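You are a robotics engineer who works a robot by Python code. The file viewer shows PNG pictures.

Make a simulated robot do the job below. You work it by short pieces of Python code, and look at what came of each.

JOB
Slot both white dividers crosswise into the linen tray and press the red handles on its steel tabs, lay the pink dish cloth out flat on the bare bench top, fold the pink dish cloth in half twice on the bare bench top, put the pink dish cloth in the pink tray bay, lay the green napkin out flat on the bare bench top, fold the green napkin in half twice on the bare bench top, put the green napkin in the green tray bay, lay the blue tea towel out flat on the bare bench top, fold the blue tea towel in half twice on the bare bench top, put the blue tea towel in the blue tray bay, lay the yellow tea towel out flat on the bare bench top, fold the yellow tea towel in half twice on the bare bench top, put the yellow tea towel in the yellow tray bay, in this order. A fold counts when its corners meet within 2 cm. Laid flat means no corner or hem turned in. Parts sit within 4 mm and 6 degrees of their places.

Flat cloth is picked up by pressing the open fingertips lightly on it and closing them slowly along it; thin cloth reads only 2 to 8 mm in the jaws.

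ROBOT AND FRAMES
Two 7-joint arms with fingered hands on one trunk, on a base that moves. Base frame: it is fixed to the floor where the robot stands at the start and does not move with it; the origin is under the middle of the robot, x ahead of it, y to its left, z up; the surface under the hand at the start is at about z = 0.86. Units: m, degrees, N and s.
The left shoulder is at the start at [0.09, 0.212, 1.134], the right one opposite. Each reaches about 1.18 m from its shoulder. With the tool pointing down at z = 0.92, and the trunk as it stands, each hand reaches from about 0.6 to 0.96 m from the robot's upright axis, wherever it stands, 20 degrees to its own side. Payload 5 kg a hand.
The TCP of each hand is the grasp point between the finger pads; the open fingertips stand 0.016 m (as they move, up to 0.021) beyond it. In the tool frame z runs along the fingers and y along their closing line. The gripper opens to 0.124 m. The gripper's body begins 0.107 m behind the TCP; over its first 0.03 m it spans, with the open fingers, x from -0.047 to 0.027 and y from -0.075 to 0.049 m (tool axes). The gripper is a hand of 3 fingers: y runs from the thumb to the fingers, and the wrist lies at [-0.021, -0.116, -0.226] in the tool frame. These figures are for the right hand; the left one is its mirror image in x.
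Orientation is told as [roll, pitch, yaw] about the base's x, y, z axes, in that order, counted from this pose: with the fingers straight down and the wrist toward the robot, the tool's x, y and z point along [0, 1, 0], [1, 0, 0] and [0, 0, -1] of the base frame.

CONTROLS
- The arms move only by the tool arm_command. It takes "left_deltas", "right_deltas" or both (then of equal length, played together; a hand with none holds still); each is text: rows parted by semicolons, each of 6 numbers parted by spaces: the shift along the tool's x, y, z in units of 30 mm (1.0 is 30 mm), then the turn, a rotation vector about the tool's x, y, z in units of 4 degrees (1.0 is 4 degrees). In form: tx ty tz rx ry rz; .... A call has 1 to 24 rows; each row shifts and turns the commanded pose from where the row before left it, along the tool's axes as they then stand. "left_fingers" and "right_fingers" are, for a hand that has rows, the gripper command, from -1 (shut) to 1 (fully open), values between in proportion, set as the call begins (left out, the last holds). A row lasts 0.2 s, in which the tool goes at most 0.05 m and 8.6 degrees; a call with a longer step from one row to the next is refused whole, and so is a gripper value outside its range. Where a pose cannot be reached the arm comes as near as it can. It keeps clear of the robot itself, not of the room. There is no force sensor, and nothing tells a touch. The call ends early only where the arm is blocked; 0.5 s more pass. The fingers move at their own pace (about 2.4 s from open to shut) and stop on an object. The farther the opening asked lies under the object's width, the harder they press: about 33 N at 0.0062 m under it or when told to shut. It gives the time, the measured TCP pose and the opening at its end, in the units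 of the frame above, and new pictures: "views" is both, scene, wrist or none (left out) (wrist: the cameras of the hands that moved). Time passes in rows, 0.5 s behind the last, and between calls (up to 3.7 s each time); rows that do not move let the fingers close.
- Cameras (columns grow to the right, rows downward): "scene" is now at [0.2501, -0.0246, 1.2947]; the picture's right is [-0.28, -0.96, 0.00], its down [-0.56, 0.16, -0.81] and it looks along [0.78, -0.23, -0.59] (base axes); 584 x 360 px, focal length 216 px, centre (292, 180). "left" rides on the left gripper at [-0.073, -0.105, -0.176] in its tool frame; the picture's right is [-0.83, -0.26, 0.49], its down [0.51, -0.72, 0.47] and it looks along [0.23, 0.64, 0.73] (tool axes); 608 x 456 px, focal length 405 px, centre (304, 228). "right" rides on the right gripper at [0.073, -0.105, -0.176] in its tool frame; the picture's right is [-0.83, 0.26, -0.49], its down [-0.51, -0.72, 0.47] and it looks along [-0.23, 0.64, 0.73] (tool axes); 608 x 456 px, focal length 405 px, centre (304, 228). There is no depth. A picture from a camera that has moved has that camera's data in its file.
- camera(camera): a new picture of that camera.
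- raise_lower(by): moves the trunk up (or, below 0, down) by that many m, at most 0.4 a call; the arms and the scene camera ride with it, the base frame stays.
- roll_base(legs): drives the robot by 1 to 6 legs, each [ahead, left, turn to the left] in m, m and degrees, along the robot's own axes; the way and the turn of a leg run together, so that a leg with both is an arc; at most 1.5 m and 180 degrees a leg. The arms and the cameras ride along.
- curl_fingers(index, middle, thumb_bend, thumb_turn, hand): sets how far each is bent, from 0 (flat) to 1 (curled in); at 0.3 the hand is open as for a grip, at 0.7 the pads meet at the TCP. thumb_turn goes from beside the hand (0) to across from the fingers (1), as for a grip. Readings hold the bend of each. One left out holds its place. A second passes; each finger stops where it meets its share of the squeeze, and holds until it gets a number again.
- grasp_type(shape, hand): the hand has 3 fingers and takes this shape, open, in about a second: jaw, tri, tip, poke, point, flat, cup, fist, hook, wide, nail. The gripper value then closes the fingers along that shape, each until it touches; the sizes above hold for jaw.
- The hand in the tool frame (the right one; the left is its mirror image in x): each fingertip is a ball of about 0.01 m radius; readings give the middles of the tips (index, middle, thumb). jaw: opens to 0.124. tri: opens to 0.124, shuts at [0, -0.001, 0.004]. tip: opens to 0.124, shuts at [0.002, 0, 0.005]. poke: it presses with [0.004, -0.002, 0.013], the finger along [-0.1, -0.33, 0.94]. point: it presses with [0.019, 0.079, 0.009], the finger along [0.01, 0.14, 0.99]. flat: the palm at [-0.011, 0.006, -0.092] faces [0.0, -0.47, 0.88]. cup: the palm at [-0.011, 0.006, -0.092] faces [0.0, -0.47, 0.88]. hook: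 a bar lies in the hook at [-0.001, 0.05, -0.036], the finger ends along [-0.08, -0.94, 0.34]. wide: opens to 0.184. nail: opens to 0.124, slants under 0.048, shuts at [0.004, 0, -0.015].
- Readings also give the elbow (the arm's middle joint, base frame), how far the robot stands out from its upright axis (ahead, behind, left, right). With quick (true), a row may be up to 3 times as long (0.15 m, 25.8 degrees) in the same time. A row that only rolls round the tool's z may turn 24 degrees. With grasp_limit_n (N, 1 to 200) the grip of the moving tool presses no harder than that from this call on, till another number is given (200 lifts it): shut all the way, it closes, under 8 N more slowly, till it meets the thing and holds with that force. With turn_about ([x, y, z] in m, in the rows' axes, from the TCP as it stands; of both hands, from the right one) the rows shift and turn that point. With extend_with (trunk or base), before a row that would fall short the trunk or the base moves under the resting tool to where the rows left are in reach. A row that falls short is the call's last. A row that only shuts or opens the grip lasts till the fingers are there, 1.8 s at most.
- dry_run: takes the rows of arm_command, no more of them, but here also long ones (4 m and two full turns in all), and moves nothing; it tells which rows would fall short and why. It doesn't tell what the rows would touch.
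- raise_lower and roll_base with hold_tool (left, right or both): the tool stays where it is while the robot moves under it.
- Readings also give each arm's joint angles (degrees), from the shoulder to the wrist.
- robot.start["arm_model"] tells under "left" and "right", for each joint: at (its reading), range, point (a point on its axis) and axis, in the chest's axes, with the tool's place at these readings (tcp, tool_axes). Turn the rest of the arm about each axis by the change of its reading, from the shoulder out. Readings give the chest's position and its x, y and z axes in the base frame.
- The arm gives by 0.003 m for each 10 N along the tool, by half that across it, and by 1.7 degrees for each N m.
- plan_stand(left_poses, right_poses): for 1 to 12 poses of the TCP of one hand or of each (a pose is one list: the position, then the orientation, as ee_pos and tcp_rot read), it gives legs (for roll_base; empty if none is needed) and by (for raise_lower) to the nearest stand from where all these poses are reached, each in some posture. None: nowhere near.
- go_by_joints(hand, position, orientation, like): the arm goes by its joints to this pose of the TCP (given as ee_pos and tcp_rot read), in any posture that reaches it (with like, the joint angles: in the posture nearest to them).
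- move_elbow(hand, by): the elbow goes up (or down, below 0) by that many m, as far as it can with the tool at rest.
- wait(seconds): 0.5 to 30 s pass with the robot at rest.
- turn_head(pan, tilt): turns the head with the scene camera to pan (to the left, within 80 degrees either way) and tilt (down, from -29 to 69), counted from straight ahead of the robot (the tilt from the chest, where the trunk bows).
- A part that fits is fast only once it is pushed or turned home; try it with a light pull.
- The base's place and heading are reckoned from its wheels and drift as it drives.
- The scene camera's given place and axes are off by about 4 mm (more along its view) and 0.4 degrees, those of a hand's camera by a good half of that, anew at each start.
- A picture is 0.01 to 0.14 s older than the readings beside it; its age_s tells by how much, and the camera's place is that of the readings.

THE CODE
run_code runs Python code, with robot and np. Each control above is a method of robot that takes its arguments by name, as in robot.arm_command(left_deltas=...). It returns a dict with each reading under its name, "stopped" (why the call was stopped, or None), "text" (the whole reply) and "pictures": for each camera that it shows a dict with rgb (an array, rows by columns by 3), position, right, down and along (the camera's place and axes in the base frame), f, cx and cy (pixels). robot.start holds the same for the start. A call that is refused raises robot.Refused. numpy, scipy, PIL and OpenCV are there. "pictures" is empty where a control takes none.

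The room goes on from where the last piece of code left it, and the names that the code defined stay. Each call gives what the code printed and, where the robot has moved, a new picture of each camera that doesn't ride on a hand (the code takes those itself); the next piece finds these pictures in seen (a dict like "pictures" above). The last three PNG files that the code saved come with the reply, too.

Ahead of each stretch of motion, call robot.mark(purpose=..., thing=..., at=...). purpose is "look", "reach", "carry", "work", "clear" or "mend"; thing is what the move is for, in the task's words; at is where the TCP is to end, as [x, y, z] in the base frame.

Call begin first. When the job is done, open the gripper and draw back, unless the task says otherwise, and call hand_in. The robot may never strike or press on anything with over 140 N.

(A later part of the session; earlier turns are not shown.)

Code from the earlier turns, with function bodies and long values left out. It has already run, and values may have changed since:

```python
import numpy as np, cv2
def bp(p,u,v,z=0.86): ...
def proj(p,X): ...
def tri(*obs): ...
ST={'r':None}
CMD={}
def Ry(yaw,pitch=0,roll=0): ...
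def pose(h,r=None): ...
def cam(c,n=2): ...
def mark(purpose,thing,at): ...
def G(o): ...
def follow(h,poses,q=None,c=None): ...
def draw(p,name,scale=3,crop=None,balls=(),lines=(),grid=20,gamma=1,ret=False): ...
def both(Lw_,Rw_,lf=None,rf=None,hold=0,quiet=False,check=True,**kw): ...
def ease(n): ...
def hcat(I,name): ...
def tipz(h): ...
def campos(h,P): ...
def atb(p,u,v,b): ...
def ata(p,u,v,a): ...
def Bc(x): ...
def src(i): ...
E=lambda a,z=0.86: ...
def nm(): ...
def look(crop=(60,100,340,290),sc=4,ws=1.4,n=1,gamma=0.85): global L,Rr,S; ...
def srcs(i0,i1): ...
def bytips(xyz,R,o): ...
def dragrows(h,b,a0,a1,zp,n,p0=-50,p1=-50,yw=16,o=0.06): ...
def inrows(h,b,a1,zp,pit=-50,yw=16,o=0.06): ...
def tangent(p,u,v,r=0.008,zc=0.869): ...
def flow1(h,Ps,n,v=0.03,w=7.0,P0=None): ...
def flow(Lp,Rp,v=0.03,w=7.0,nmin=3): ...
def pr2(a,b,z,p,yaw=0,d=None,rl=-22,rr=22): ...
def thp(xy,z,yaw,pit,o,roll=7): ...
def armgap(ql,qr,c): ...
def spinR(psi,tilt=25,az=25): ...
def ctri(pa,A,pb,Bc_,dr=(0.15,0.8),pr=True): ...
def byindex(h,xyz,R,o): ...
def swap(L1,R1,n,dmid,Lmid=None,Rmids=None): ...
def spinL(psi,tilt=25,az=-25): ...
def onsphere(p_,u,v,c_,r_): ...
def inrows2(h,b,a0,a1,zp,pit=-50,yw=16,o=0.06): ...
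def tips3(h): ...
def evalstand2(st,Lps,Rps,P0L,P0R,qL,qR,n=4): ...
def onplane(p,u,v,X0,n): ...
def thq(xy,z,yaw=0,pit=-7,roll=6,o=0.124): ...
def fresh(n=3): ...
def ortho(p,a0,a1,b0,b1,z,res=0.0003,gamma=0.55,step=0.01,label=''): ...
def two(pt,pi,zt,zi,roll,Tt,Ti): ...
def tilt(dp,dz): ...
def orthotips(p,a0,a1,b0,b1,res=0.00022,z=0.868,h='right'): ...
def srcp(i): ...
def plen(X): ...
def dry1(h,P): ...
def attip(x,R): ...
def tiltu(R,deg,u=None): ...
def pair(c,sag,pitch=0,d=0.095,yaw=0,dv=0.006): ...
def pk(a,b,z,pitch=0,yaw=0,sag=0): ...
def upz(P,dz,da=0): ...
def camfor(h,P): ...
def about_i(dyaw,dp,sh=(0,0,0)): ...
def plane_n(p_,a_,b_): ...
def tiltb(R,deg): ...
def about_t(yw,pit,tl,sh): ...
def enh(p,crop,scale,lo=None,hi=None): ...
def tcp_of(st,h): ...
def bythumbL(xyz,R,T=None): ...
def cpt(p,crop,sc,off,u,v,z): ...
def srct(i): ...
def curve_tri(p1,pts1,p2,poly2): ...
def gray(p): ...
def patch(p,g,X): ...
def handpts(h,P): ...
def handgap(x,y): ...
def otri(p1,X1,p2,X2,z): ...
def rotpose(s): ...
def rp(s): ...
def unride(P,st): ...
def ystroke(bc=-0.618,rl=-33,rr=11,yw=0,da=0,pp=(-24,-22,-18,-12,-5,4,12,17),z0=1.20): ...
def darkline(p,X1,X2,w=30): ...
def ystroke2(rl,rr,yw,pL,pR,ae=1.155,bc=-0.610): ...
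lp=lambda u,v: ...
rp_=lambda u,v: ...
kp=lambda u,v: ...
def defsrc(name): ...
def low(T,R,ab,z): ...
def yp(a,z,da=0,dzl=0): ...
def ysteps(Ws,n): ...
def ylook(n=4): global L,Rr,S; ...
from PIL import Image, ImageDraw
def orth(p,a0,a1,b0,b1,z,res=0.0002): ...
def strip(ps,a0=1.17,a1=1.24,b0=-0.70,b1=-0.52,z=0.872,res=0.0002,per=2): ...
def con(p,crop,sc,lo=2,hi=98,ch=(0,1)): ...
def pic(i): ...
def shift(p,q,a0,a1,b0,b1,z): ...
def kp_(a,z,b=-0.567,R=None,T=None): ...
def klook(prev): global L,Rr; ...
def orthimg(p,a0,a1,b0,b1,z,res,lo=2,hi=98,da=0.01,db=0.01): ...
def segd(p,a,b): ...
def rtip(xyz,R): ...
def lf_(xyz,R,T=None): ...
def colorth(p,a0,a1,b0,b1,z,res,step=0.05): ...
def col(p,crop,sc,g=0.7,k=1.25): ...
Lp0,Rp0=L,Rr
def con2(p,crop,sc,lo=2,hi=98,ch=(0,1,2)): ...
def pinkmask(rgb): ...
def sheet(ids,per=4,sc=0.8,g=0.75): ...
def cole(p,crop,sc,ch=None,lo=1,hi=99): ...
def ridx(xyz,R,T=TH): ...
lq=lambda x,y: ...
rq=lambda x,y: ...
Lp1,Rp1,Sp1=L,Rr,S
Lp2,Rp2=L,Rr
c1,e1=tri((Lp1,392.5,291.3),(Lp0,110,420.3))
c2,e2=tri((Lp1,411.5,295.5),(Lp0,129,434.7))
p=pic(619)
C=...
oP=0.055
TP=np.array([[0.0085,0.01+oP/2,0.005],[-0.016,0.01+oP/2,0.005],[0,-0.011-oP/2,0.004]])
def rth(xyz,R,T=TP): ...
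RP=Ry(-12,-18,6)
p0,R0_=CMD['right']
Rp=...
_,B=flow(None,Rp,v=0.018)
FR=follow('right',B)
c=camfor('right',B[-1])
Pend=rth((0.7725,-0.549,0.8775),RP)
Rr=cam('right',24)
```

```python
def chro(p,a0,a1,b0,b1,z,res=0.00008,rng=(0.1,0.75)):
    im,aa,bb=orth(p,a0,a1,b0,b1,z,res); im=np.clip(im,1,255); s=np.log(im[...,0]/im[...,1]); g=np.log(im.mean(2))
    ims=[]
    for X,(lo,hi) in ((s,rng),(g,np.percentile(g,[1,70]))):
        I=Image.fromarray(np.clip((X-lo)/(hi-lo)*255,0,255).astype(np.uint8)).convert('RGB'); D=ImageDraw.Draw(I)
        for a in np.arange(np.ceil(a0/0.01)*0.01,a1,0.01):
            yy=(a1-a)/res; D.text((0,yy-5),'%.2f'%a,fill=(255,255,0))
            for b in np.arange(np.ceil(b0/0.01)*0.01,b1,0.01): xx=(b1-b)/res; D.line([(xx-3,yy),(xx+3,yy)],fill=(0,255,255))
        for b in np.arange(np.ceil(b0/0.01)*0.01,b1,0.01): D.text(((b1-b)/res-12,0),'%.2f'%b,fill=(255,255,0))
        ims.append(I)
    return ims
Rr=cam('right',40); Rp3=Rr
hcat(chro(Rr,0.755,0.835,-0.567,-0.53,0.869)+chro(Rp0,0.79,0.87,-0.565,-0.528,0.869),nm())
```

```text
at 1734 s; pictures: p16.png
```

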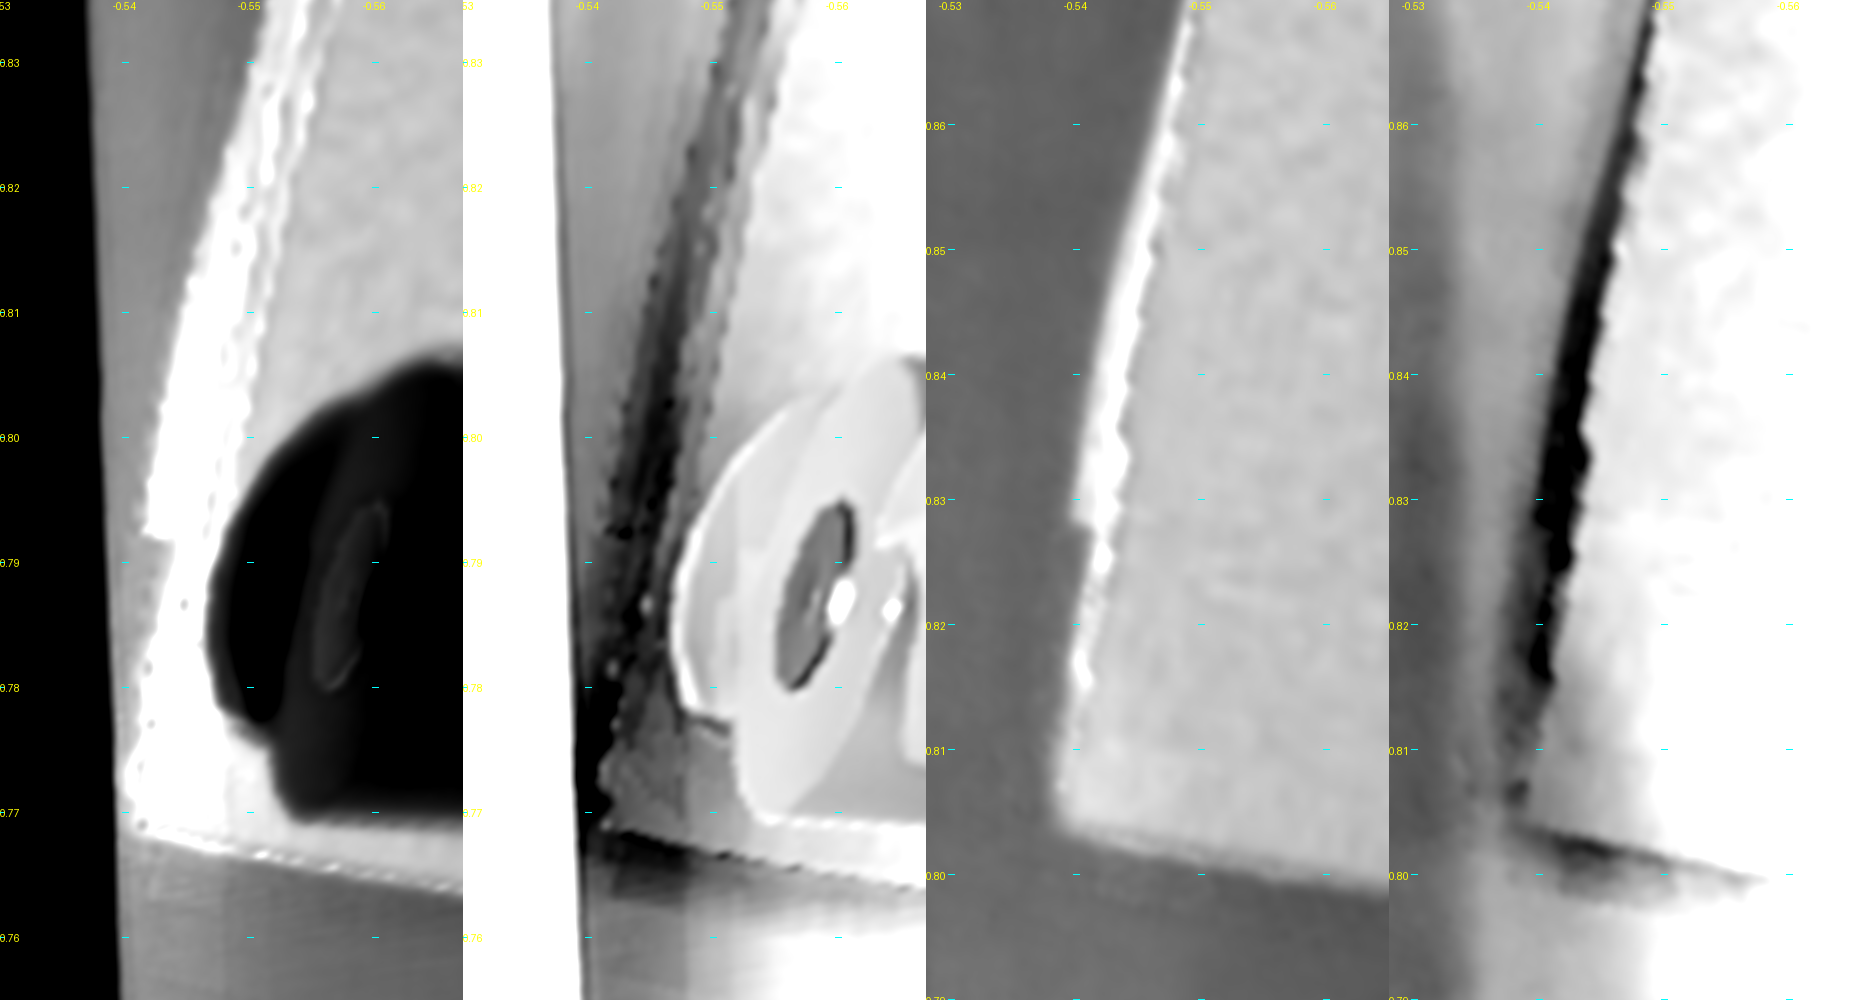

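```python
B=[rth((0.7725,-0.550,0.887),RP),rth((0.773,-0.5505,0.8795),RP),rth((0.773,-0.5505,0.8772),RP)]
B+=[rth((0.773+0.015*s,-0.5505-0.002*s,0.8772),RP) for s in ease(6)]
mark('mend','pink dish cloth',B[-1][0])
r=both(None,B,quiet=True); print(np.round(tipz('right'),4).tolist(),ST['r']['right_fingertips'])
Rr=cam('right',30); L=cam('left',8); Rp4=Rr
hcat(chro(Rp3,0.755,0.835,-0.567,-0.53,0.869)[:1]+chro(Rr,0.755,0.835,-0.567,-0.53,0.869),nm())
hcat([draw(Rr,None,scale=3,crop=(200,200,520,456),grid=20,gamma=0.7,ret=True),draw(L,None,scale=4.2,crop=(440,40,608,220),grid=20,gamma=0.7,ret=True)],nm())
```

```text
[[0.8595, -0.5569, 0.903], [0.8551, -0.5808, 0.9014], [0.7884, -0.549, 0.8793]] [[0.0083, 0.037, 0.0046], [-0.016, 0.0372, 0.0037], [0.0008, -0.038, 0.0044]]
at 1736 s; pictures: scene, p17.png, p18.png
```

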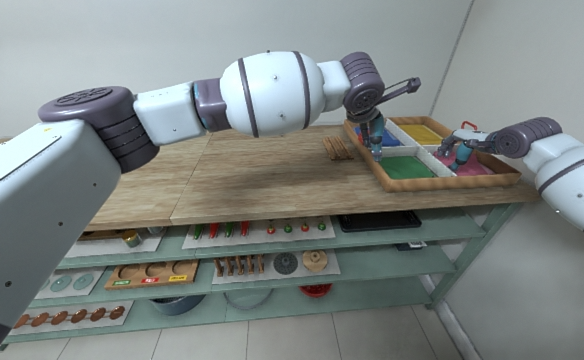

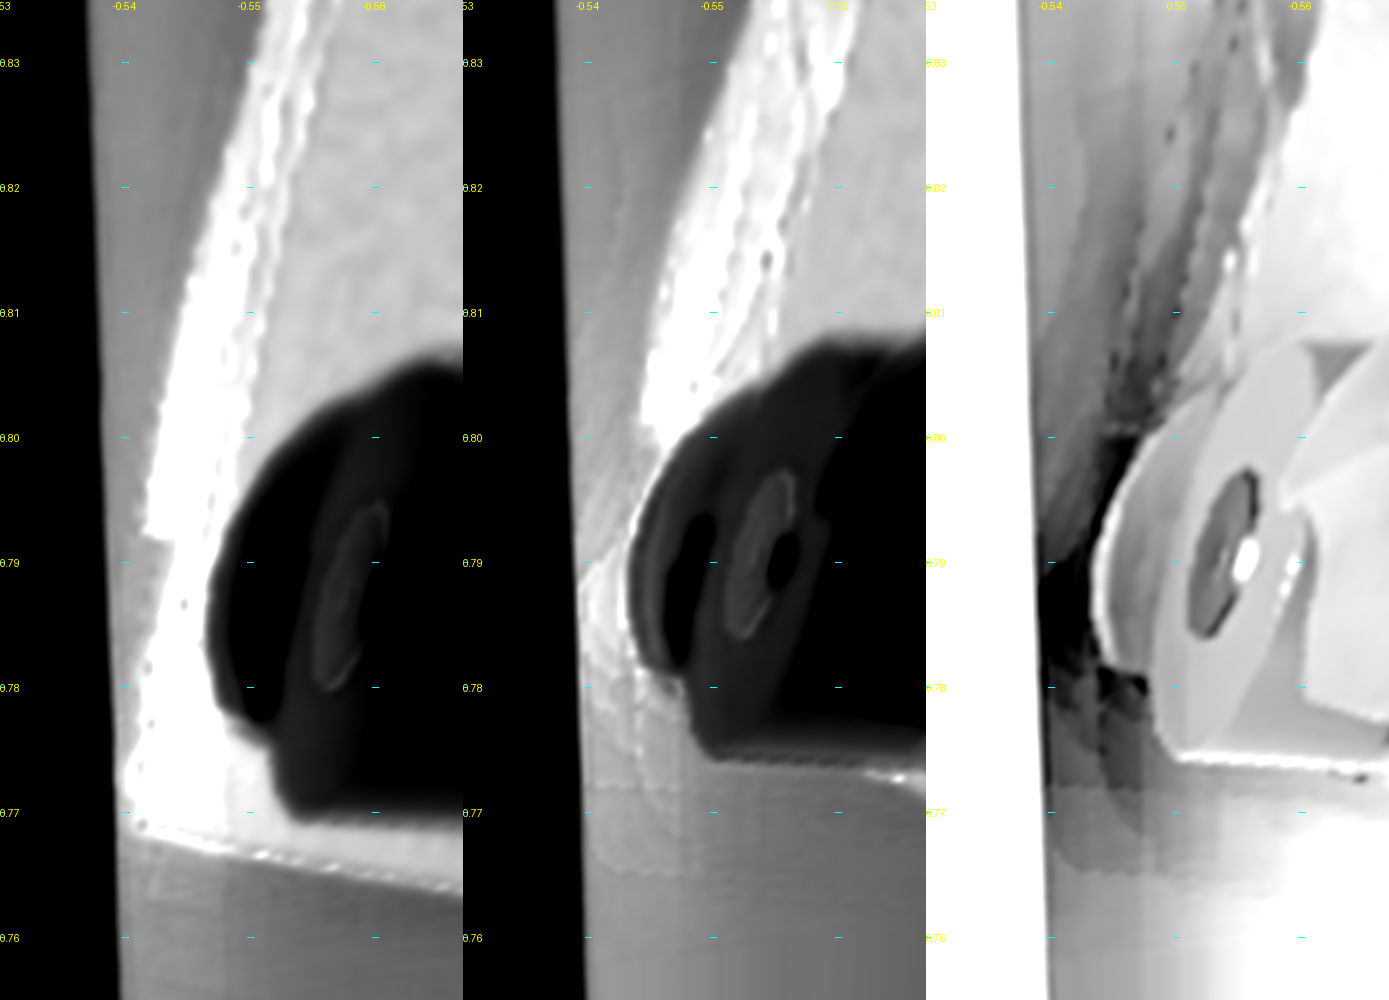

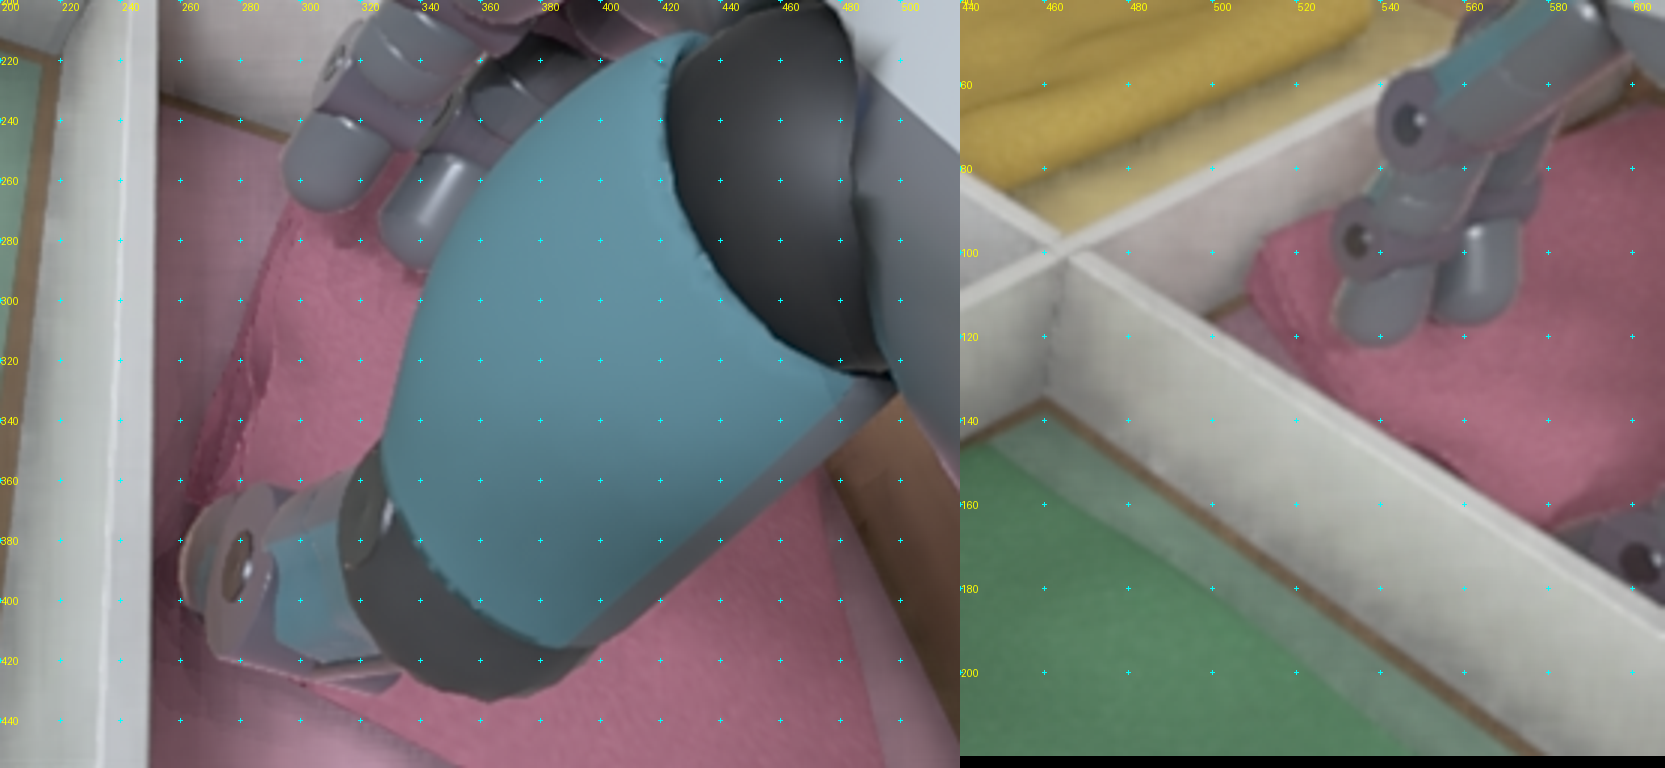

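```python
B=[rth((0.788+0.007*s,-0.5525-0.0005*s,0.8775),RP) for s in ease(4)]
mark('mend','pink dish cloth',B[-1][0])
r=both(None,B,quiet=True); print(np.round(tipz('right'),4).tolist(),ST['r']['right_fingertips'])
Rr=cam('right',30); L=cam('left',8); Rp5=Rr
hcat(chro(Rp4,0.765,0.845,-0.567,-0.53,0.869)[:1]+chro(Rr,0.765,0.845,-0.567,-0.53,0.869),nm())
hcat([draw(Rr,None,scale=3,crop=(200,200,520,456),grid=20,gamma=0.7,ret=True),draw(L,None,scale=4.2,crop=(440,40,608,220),grid=20,gamma=0.7,ret=True)],nm())
```

```text
[[0.8663, -0.5586, 0.9029], [0.8618, -0.5825, 0.9013], [0.7946, -0.5517, 0.8806]] [[0.0083, 0.037, 0.0046], [-0.016, 0.0372, 0.0037], [-0.0001, -0.0379, 0.0029]]
at 1738 s; pictures: scene, p19.png, p20.png
```

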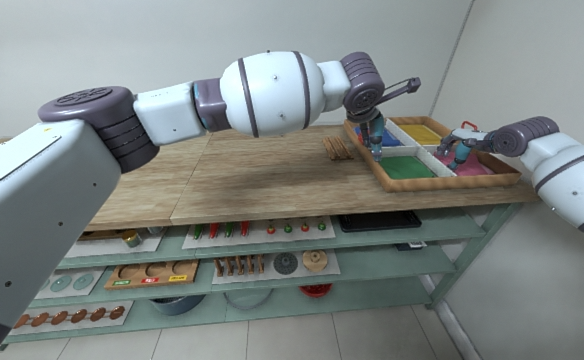

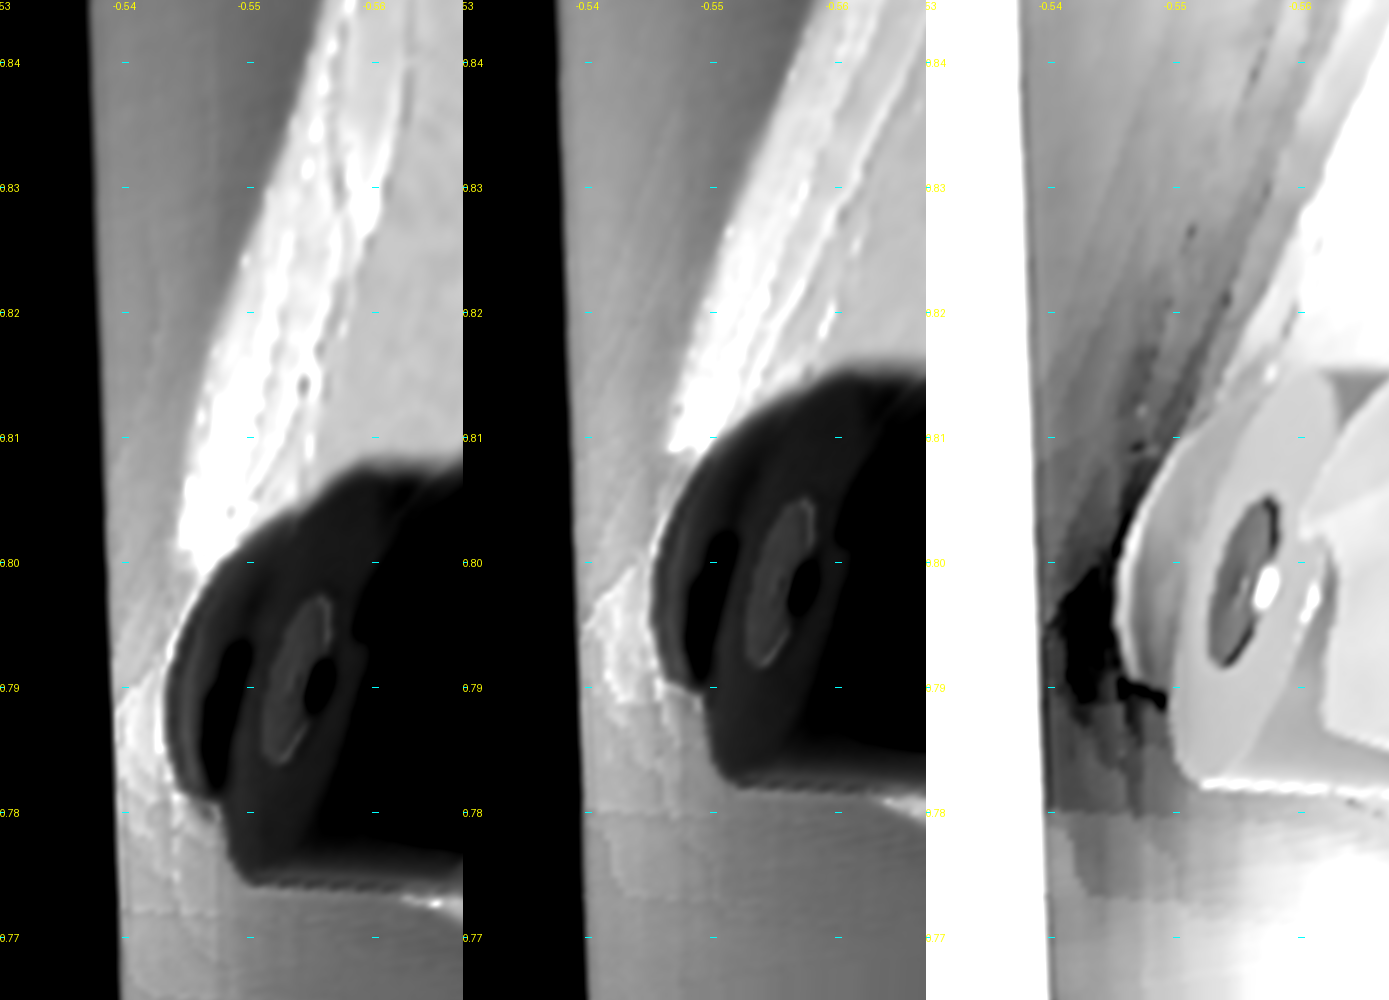

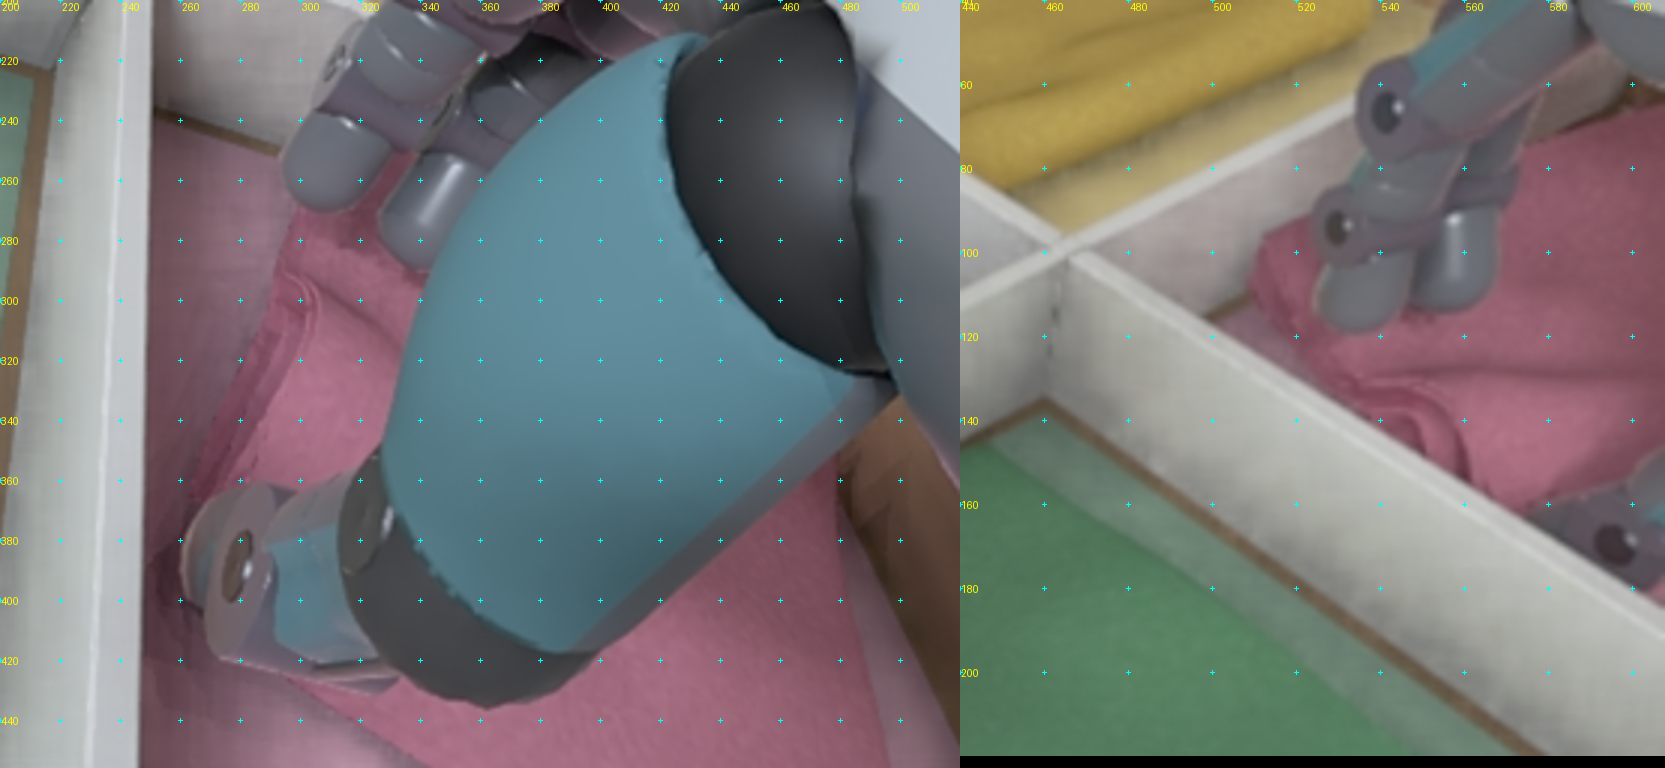

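```python
B=[rth((0.795-0.038*s,-0.553+0.001*s,0.8775),Ry(-12+8*s,-18+9*s**1.5,6-2*s)) for s in ease(10)]
RP2=B[-1][1]; print(np.round(B[-1][0]+TP@RP2.T,3).tolist())
mark('mend','pink dish cloth',B[-1][0])
r=both(None,B,quiet=True); print(np.round(tipz('right'),4).tolist(),ST['r']['right_fingertips'])
Rr=cam('right',30); L=cam('left',8); Rp6=Rr
hcat(chro(Rr,0.735,0.815,-0.567,-0.53,0.869),nm())
hcat([draw(Rr,None,scale=3,crop=(200,170,520,456),grid=20,gamma=0.7,ret=True),draw(L,None,scale=4.2,crop=(440,40,608,240),grid=20,gamma=0.7,ret=True)],nm())
```

```text
[[0.833, -0.549, 0.889], [0.831, -0.573, 0.887], [0.757, -0.552, 0.878]]
[[0.834, -0.5484, 0.8897], [0.8327, -0.5726, 0.8889], [0.7582, -0.5513, 0.8779]] [[0.0083, 0.037, 0.0046], [-0.016, 0.0372, 0.0037], [0.0003, -0.0394, 0.0044]]
at 1740 s; pictures: scene, p21.png, p22.png
```

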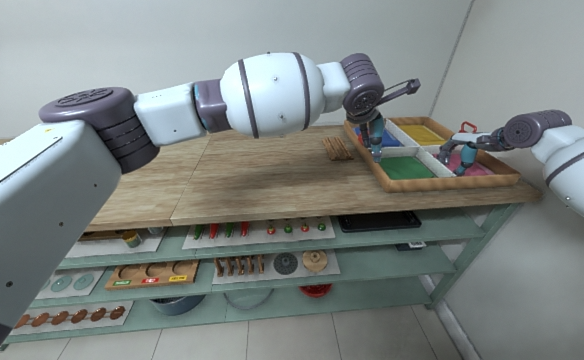

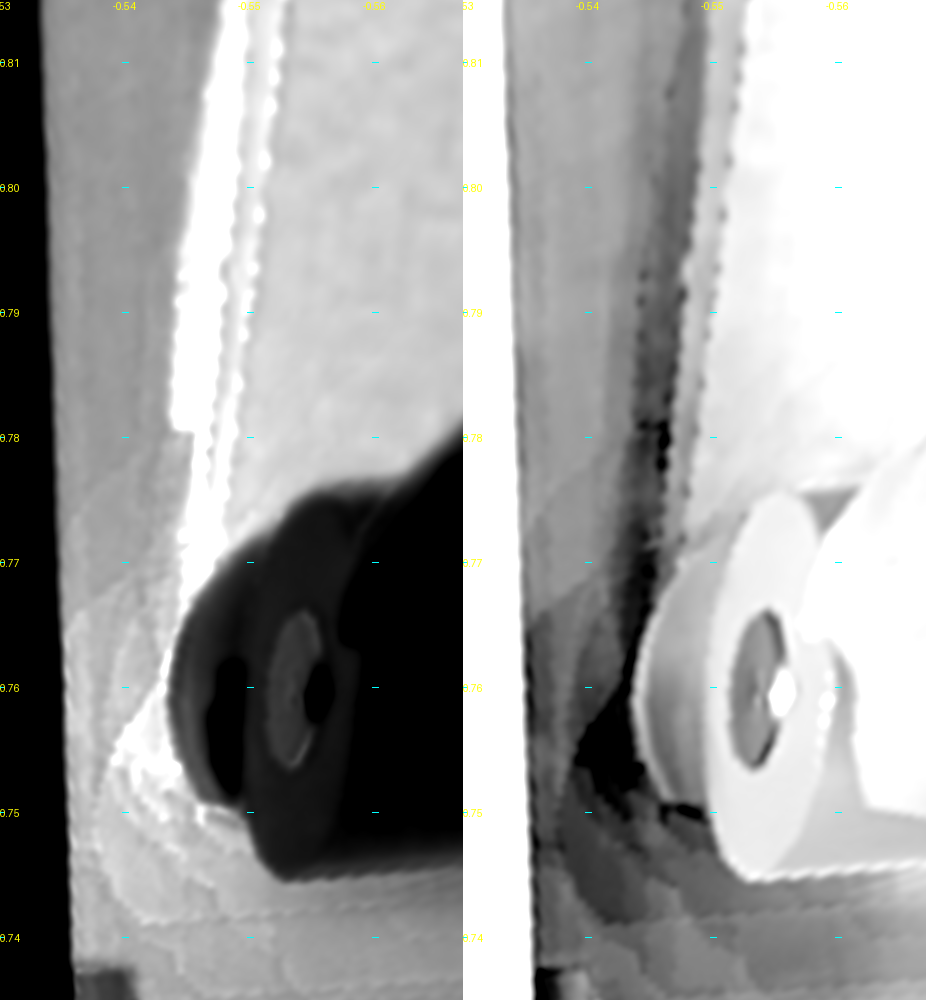

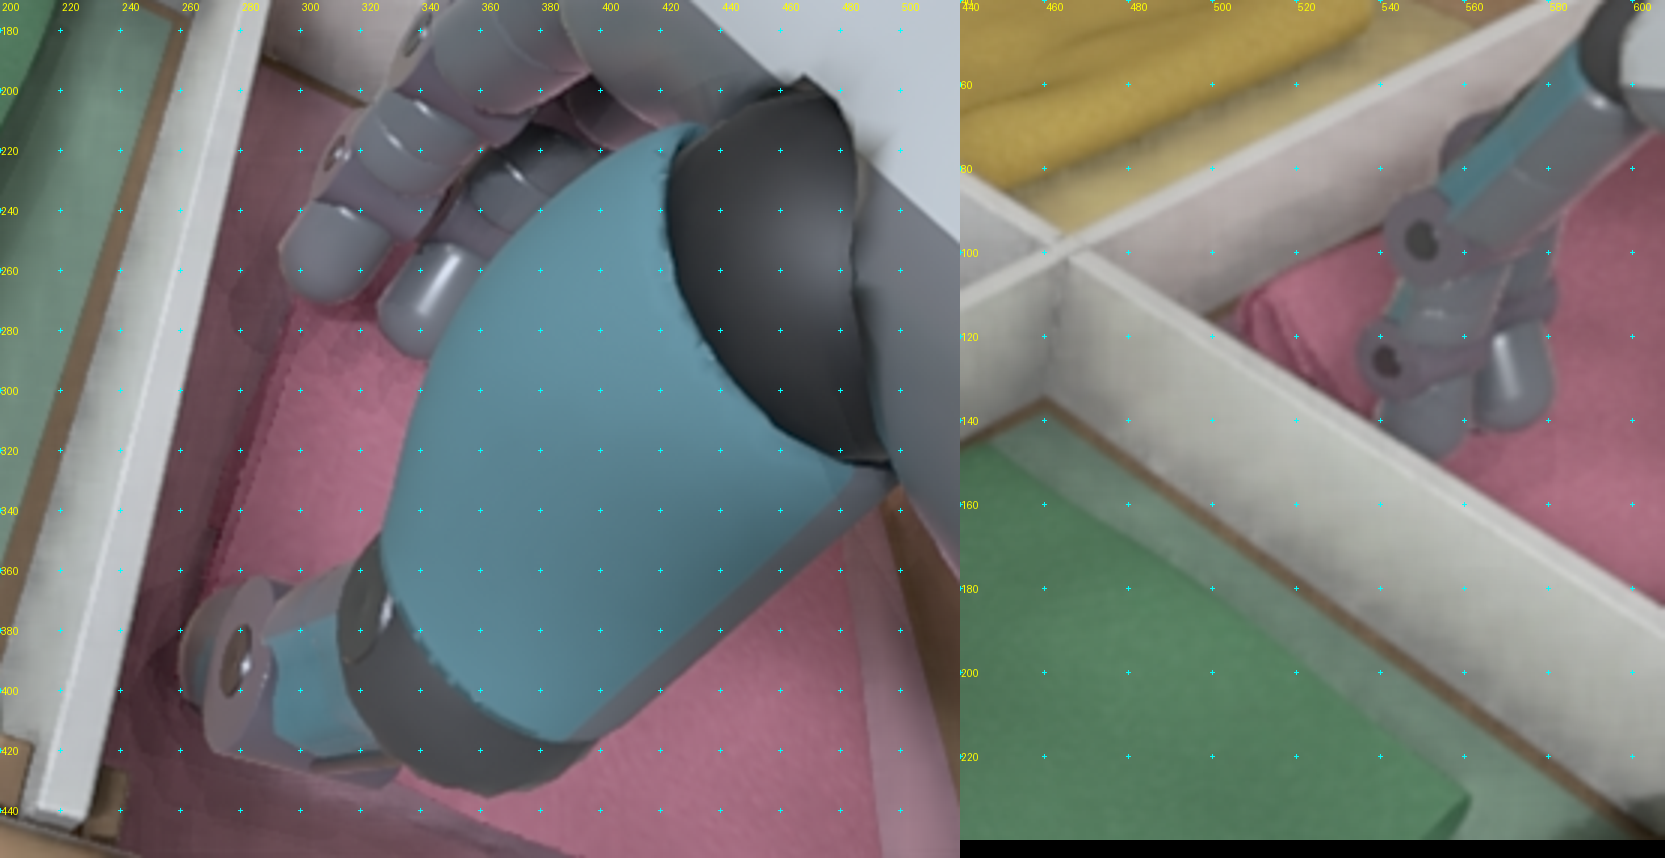

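```python
import sys
print(sys._getframe().f_code.co_filename)
import inspect
for n in ['cam','draw','chro','orthimg','both','flow','rth','ridx','rtip','tipz','Ry','follow','path','upd','mark','G','colorth','camfor','look']:
    try:
        print(defsrc(n))
    except Exception as e:
        print(n,'ERR',e)
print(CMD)
```

```text
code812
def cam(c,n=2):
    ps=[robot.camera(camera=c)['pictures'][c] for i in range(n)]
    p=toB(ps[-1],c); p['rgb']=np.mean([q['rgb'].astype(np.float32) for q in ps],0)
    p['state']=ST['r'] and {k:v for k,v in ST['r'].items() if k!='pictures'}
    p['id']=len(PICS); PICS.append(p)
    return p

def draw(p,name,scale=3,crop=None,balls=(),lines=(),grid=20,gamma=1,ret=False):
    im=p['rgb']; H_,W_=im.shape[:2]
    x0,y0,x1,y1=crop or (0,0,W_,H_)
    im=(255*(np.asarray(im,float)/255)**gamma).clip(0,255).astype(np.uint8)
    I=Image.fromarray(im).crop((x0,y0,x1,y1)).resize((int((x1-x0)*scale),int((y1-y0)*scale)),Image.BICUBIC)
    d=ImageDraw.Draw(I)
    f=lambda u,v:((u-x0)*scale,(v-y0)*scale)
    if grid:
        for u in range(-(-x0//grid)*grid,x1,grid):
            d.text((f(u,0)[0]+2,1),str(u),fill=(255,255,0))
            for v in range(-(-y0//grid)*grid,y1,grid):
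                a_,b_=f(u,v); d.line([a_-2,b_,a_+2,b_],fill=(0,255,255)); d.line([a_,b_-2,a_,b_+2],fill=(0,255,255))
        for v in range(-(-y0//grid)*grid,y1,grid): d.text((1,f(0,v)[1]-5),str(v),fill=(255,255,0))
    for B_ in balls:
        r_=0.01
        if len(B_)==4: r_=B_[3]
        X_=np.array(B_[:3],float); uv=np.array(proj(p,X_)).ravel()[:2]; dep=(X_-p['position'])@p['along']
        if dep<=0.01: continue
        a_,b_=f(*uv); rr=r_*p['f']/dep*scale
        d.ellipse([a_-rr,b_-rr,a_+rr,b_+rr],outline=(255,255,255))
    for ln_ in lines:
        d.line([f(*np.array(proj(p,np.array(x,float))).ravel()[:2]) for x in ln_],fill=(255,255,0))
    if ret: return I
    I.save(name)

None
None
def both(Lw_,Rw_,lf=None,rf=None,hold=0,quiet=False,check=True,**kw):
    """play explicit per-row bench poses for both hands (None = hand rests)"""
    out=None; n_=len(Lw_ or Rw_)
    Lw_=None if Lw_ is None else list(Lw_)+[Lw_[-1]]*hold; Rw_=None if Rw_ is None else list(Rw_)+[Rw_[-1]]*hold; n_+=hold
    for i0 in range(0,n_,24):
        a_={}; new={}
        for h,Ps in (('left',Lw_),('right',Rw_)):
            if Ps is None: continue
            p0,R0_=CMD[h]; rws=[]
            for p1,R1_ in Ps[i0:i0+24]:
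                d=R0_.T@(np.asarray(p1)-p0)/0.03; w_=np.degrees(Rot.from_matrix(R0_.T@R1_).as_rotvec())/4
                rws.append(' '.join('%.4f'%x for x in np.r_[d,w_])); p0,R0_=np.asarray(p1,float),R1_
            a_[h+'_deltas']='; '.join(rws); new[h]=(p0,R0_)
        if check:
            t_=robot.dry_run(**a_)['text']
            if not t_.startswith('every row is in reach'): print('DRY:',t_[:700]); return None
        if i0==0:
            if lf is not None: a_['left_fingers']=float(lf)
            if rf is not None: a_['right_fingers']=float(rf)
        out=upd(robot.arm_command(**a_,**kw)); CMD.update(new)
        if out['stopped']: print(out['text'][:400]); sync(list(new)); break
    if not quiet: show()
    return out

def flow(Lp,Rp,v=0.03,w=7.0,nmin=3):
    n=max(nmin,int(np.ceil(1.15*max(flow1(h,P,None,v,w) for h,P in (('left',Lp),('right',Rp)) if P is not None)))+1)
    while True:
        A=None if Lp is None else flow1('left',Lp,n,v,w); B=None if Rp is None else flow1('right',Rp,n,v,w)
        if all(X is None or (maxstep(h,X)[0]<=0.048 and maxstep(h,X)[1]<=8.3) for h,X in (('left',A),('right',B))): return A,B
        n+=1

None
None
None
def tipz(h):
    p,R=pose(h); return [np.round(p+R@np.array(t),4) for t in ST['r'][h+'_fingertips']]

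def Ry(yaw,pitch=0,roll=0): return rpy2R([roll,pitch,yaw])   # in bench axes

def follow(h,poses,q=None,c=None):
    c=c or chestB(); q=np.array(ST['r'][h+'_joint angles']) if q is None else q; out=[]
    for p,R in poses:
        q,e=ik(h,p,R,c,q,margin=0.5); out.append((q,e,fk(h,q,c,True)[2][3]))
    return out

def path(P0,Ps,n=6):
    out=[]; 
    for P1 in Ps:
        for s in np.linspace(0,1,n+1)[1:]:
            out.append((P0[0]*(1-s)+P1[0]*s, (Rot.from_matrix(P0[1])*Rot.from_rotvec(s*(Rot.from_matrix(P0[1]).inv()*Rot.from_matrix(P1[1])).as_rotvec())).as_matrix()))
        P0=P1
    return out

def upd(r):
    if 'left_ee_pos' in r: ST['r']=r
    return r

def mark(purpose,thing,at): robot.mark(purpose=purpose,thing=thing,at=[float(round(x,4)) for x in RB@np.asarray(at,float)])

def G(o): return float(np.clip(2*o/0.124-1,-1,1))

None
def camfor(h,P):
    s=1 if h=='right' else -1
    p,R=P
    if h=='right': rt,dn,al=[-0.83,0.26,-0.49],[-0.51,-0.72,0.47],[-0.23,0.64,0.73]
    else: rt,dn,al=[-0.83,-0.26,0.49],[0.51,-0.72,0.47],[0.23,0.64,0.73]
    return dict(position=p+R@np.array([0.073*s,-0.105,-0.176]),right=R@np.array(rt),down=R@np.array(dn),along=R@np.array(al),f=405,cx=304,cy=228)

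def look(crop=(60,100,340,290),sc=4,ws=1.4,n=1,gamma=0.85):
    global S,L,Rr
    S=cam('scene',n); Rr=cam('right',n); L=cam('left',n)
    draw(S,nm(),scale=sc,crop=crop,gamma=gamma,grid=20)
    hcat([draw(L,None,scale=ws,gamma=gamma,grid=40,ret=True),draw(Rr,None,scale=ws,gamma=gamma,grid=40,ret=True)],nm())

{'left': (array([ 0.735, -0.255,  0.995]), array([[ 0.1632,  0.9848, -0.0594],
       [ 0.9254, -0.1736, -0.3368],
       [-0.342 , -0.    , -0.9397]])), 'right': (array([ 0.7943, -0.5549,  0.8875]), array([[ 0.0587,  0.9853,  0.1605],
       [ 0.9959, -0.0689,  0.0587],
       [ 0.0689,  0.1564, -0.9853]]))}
at 1740 s; pictures: none, as the robot has not moved
```

```python
Rq=cam('right',30); Lq=cam('left',10); Sq=cam('scene',10)
draw(Rq,nm(),scale=2.6,gamma=0.7,grid=40)
hcat([draw(Lq,None,scale=1.4,gamma=0.75,grid=40,ret=True),draw(Sq,None,scale=3.2,crop=(180,90,460,290),gamma=0.8,ret=True)],nm())
A_,B_=chro(Rq,0.70,0.93,-0.73,-0.51,0.876)
hcat([A_,B_],nm())
print(tipz('right'), pose('right')[0])
```

```text
[array([ 0.834 , -0.5484,  0.8897]), array([ 0.8327, -0.5726,  0.8889]), array([ 0.7582, -0.5513,  0.8779])] [ 0.7963 -0.5545  0.8881]
at 1740 s; pictures: p23.png, p24.png
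```

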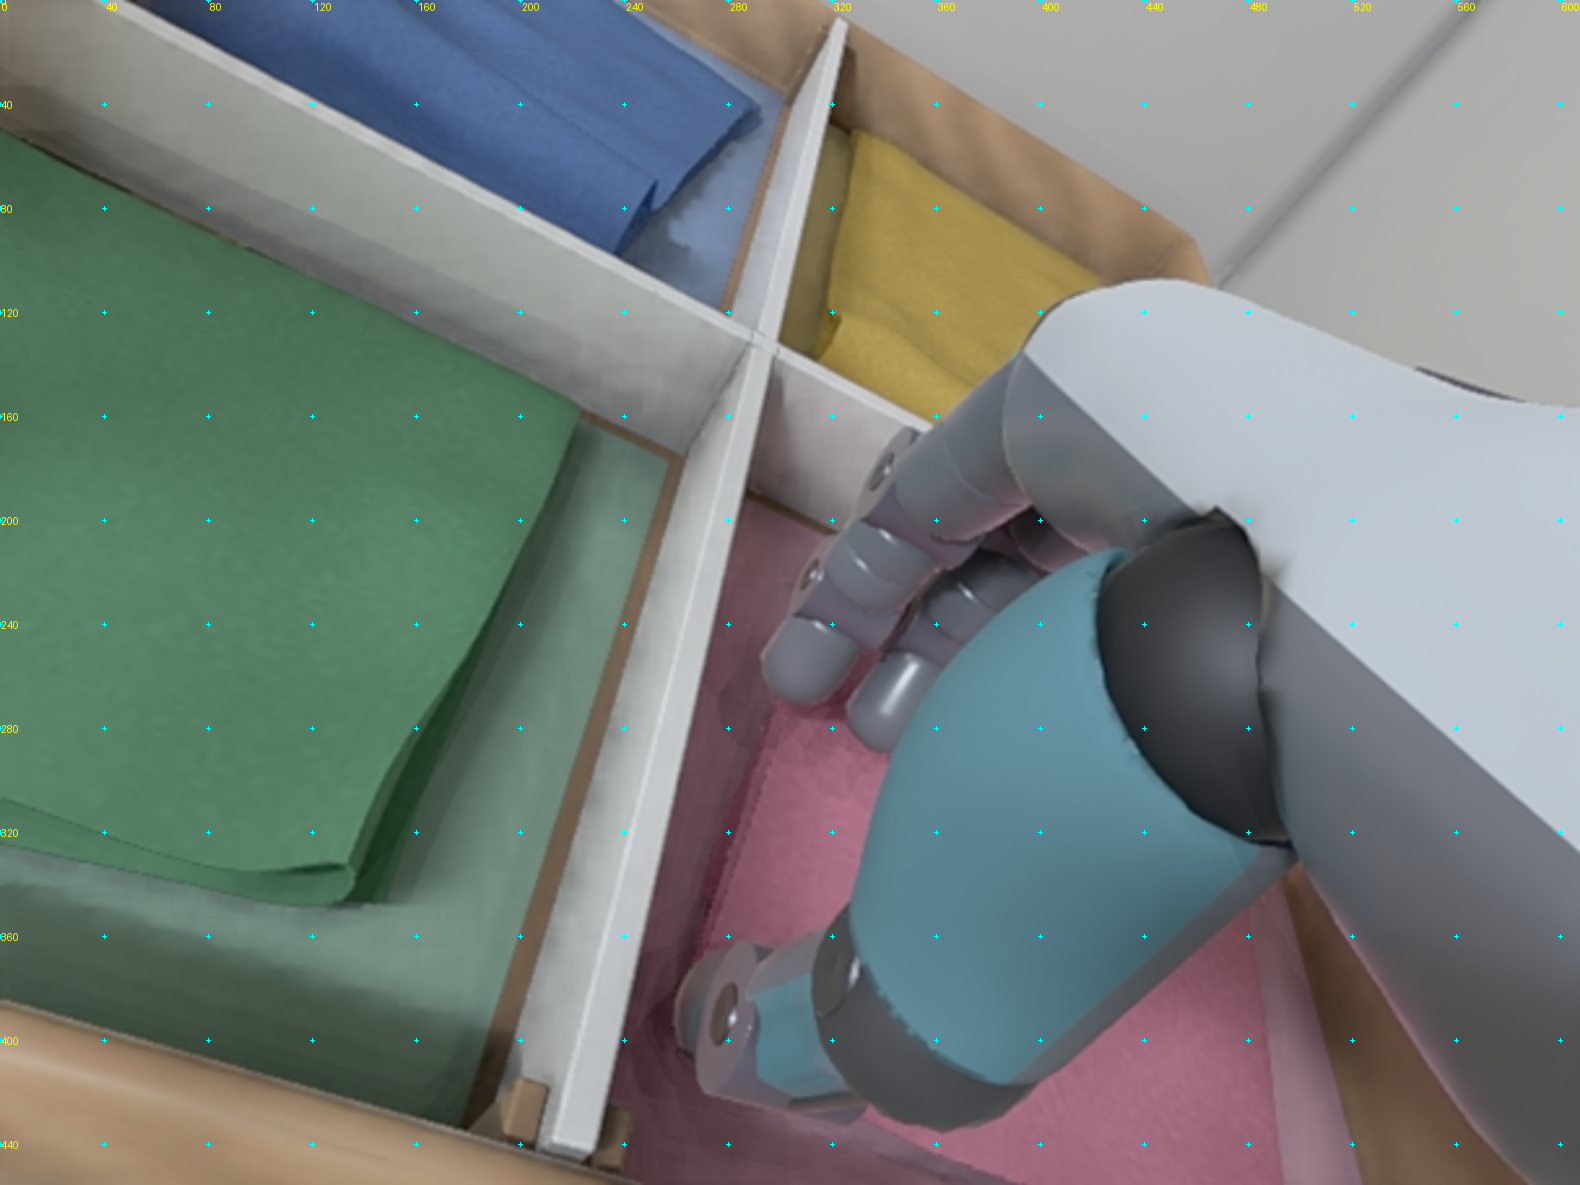

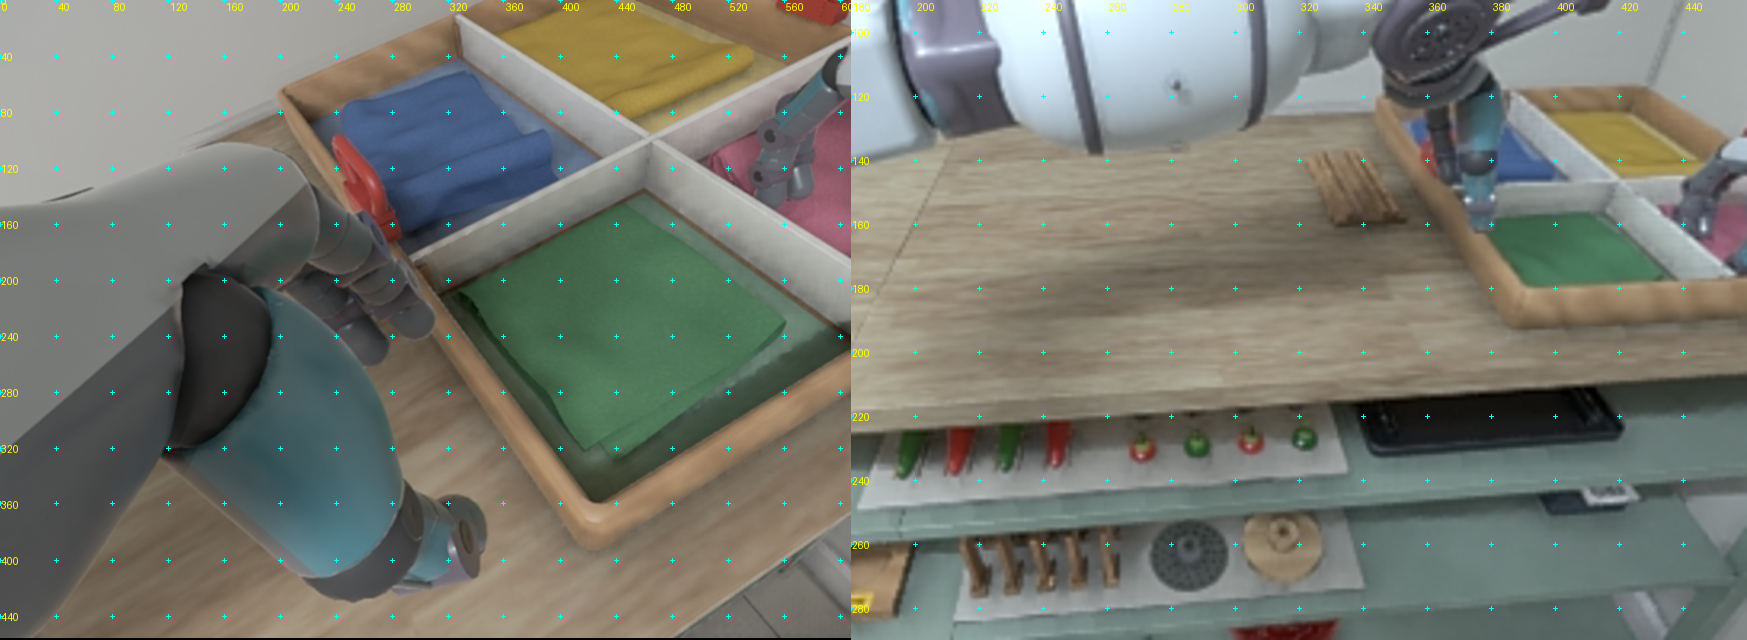

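```python
print(A_.size,B_.size)
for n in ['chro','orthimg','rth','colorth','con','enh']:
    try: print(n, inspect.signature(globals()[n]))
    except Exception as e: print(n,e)
A_.save(nm())
for uv in [(335,431),(365,444),(392,454)]:
    print('near edge',np.round(bp(Rq,*uv,0.871),4))
for uv in [(482,352),(488,400),(493,452)]:
    print('K edge',np.round(bp(Rq,*uv,0.878),4))
draw(Sq,nm(),scale=9,crop=(400,110,584,230),gamma=0.8,grid=10)
draw(Lq,nm(),scale=8,crop=(470,40,608,190),gamma=0.7,grid=10)
```

```text
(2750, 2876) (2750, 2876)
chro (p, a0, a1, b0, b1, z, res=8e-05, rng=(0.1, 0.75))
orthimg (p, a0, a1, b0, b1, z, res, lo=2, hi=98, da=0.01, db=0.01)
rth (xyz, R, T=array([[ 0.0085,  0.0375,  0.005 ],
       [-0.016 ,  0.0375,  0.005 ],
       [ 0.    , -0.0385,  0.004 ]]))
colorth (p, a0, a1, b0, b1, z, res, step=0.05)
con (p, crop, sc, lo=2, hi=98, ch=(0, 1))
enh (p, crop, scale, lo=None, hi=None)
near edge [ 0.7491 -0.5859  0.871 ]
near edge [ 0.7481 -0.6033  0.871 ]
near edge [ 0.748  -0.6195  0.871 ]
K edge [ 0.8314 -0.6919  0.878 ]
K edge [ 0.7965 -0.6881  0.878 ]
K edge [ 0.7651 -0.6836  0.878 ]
at 1740 s; pictures: p27.png, p28.png
```

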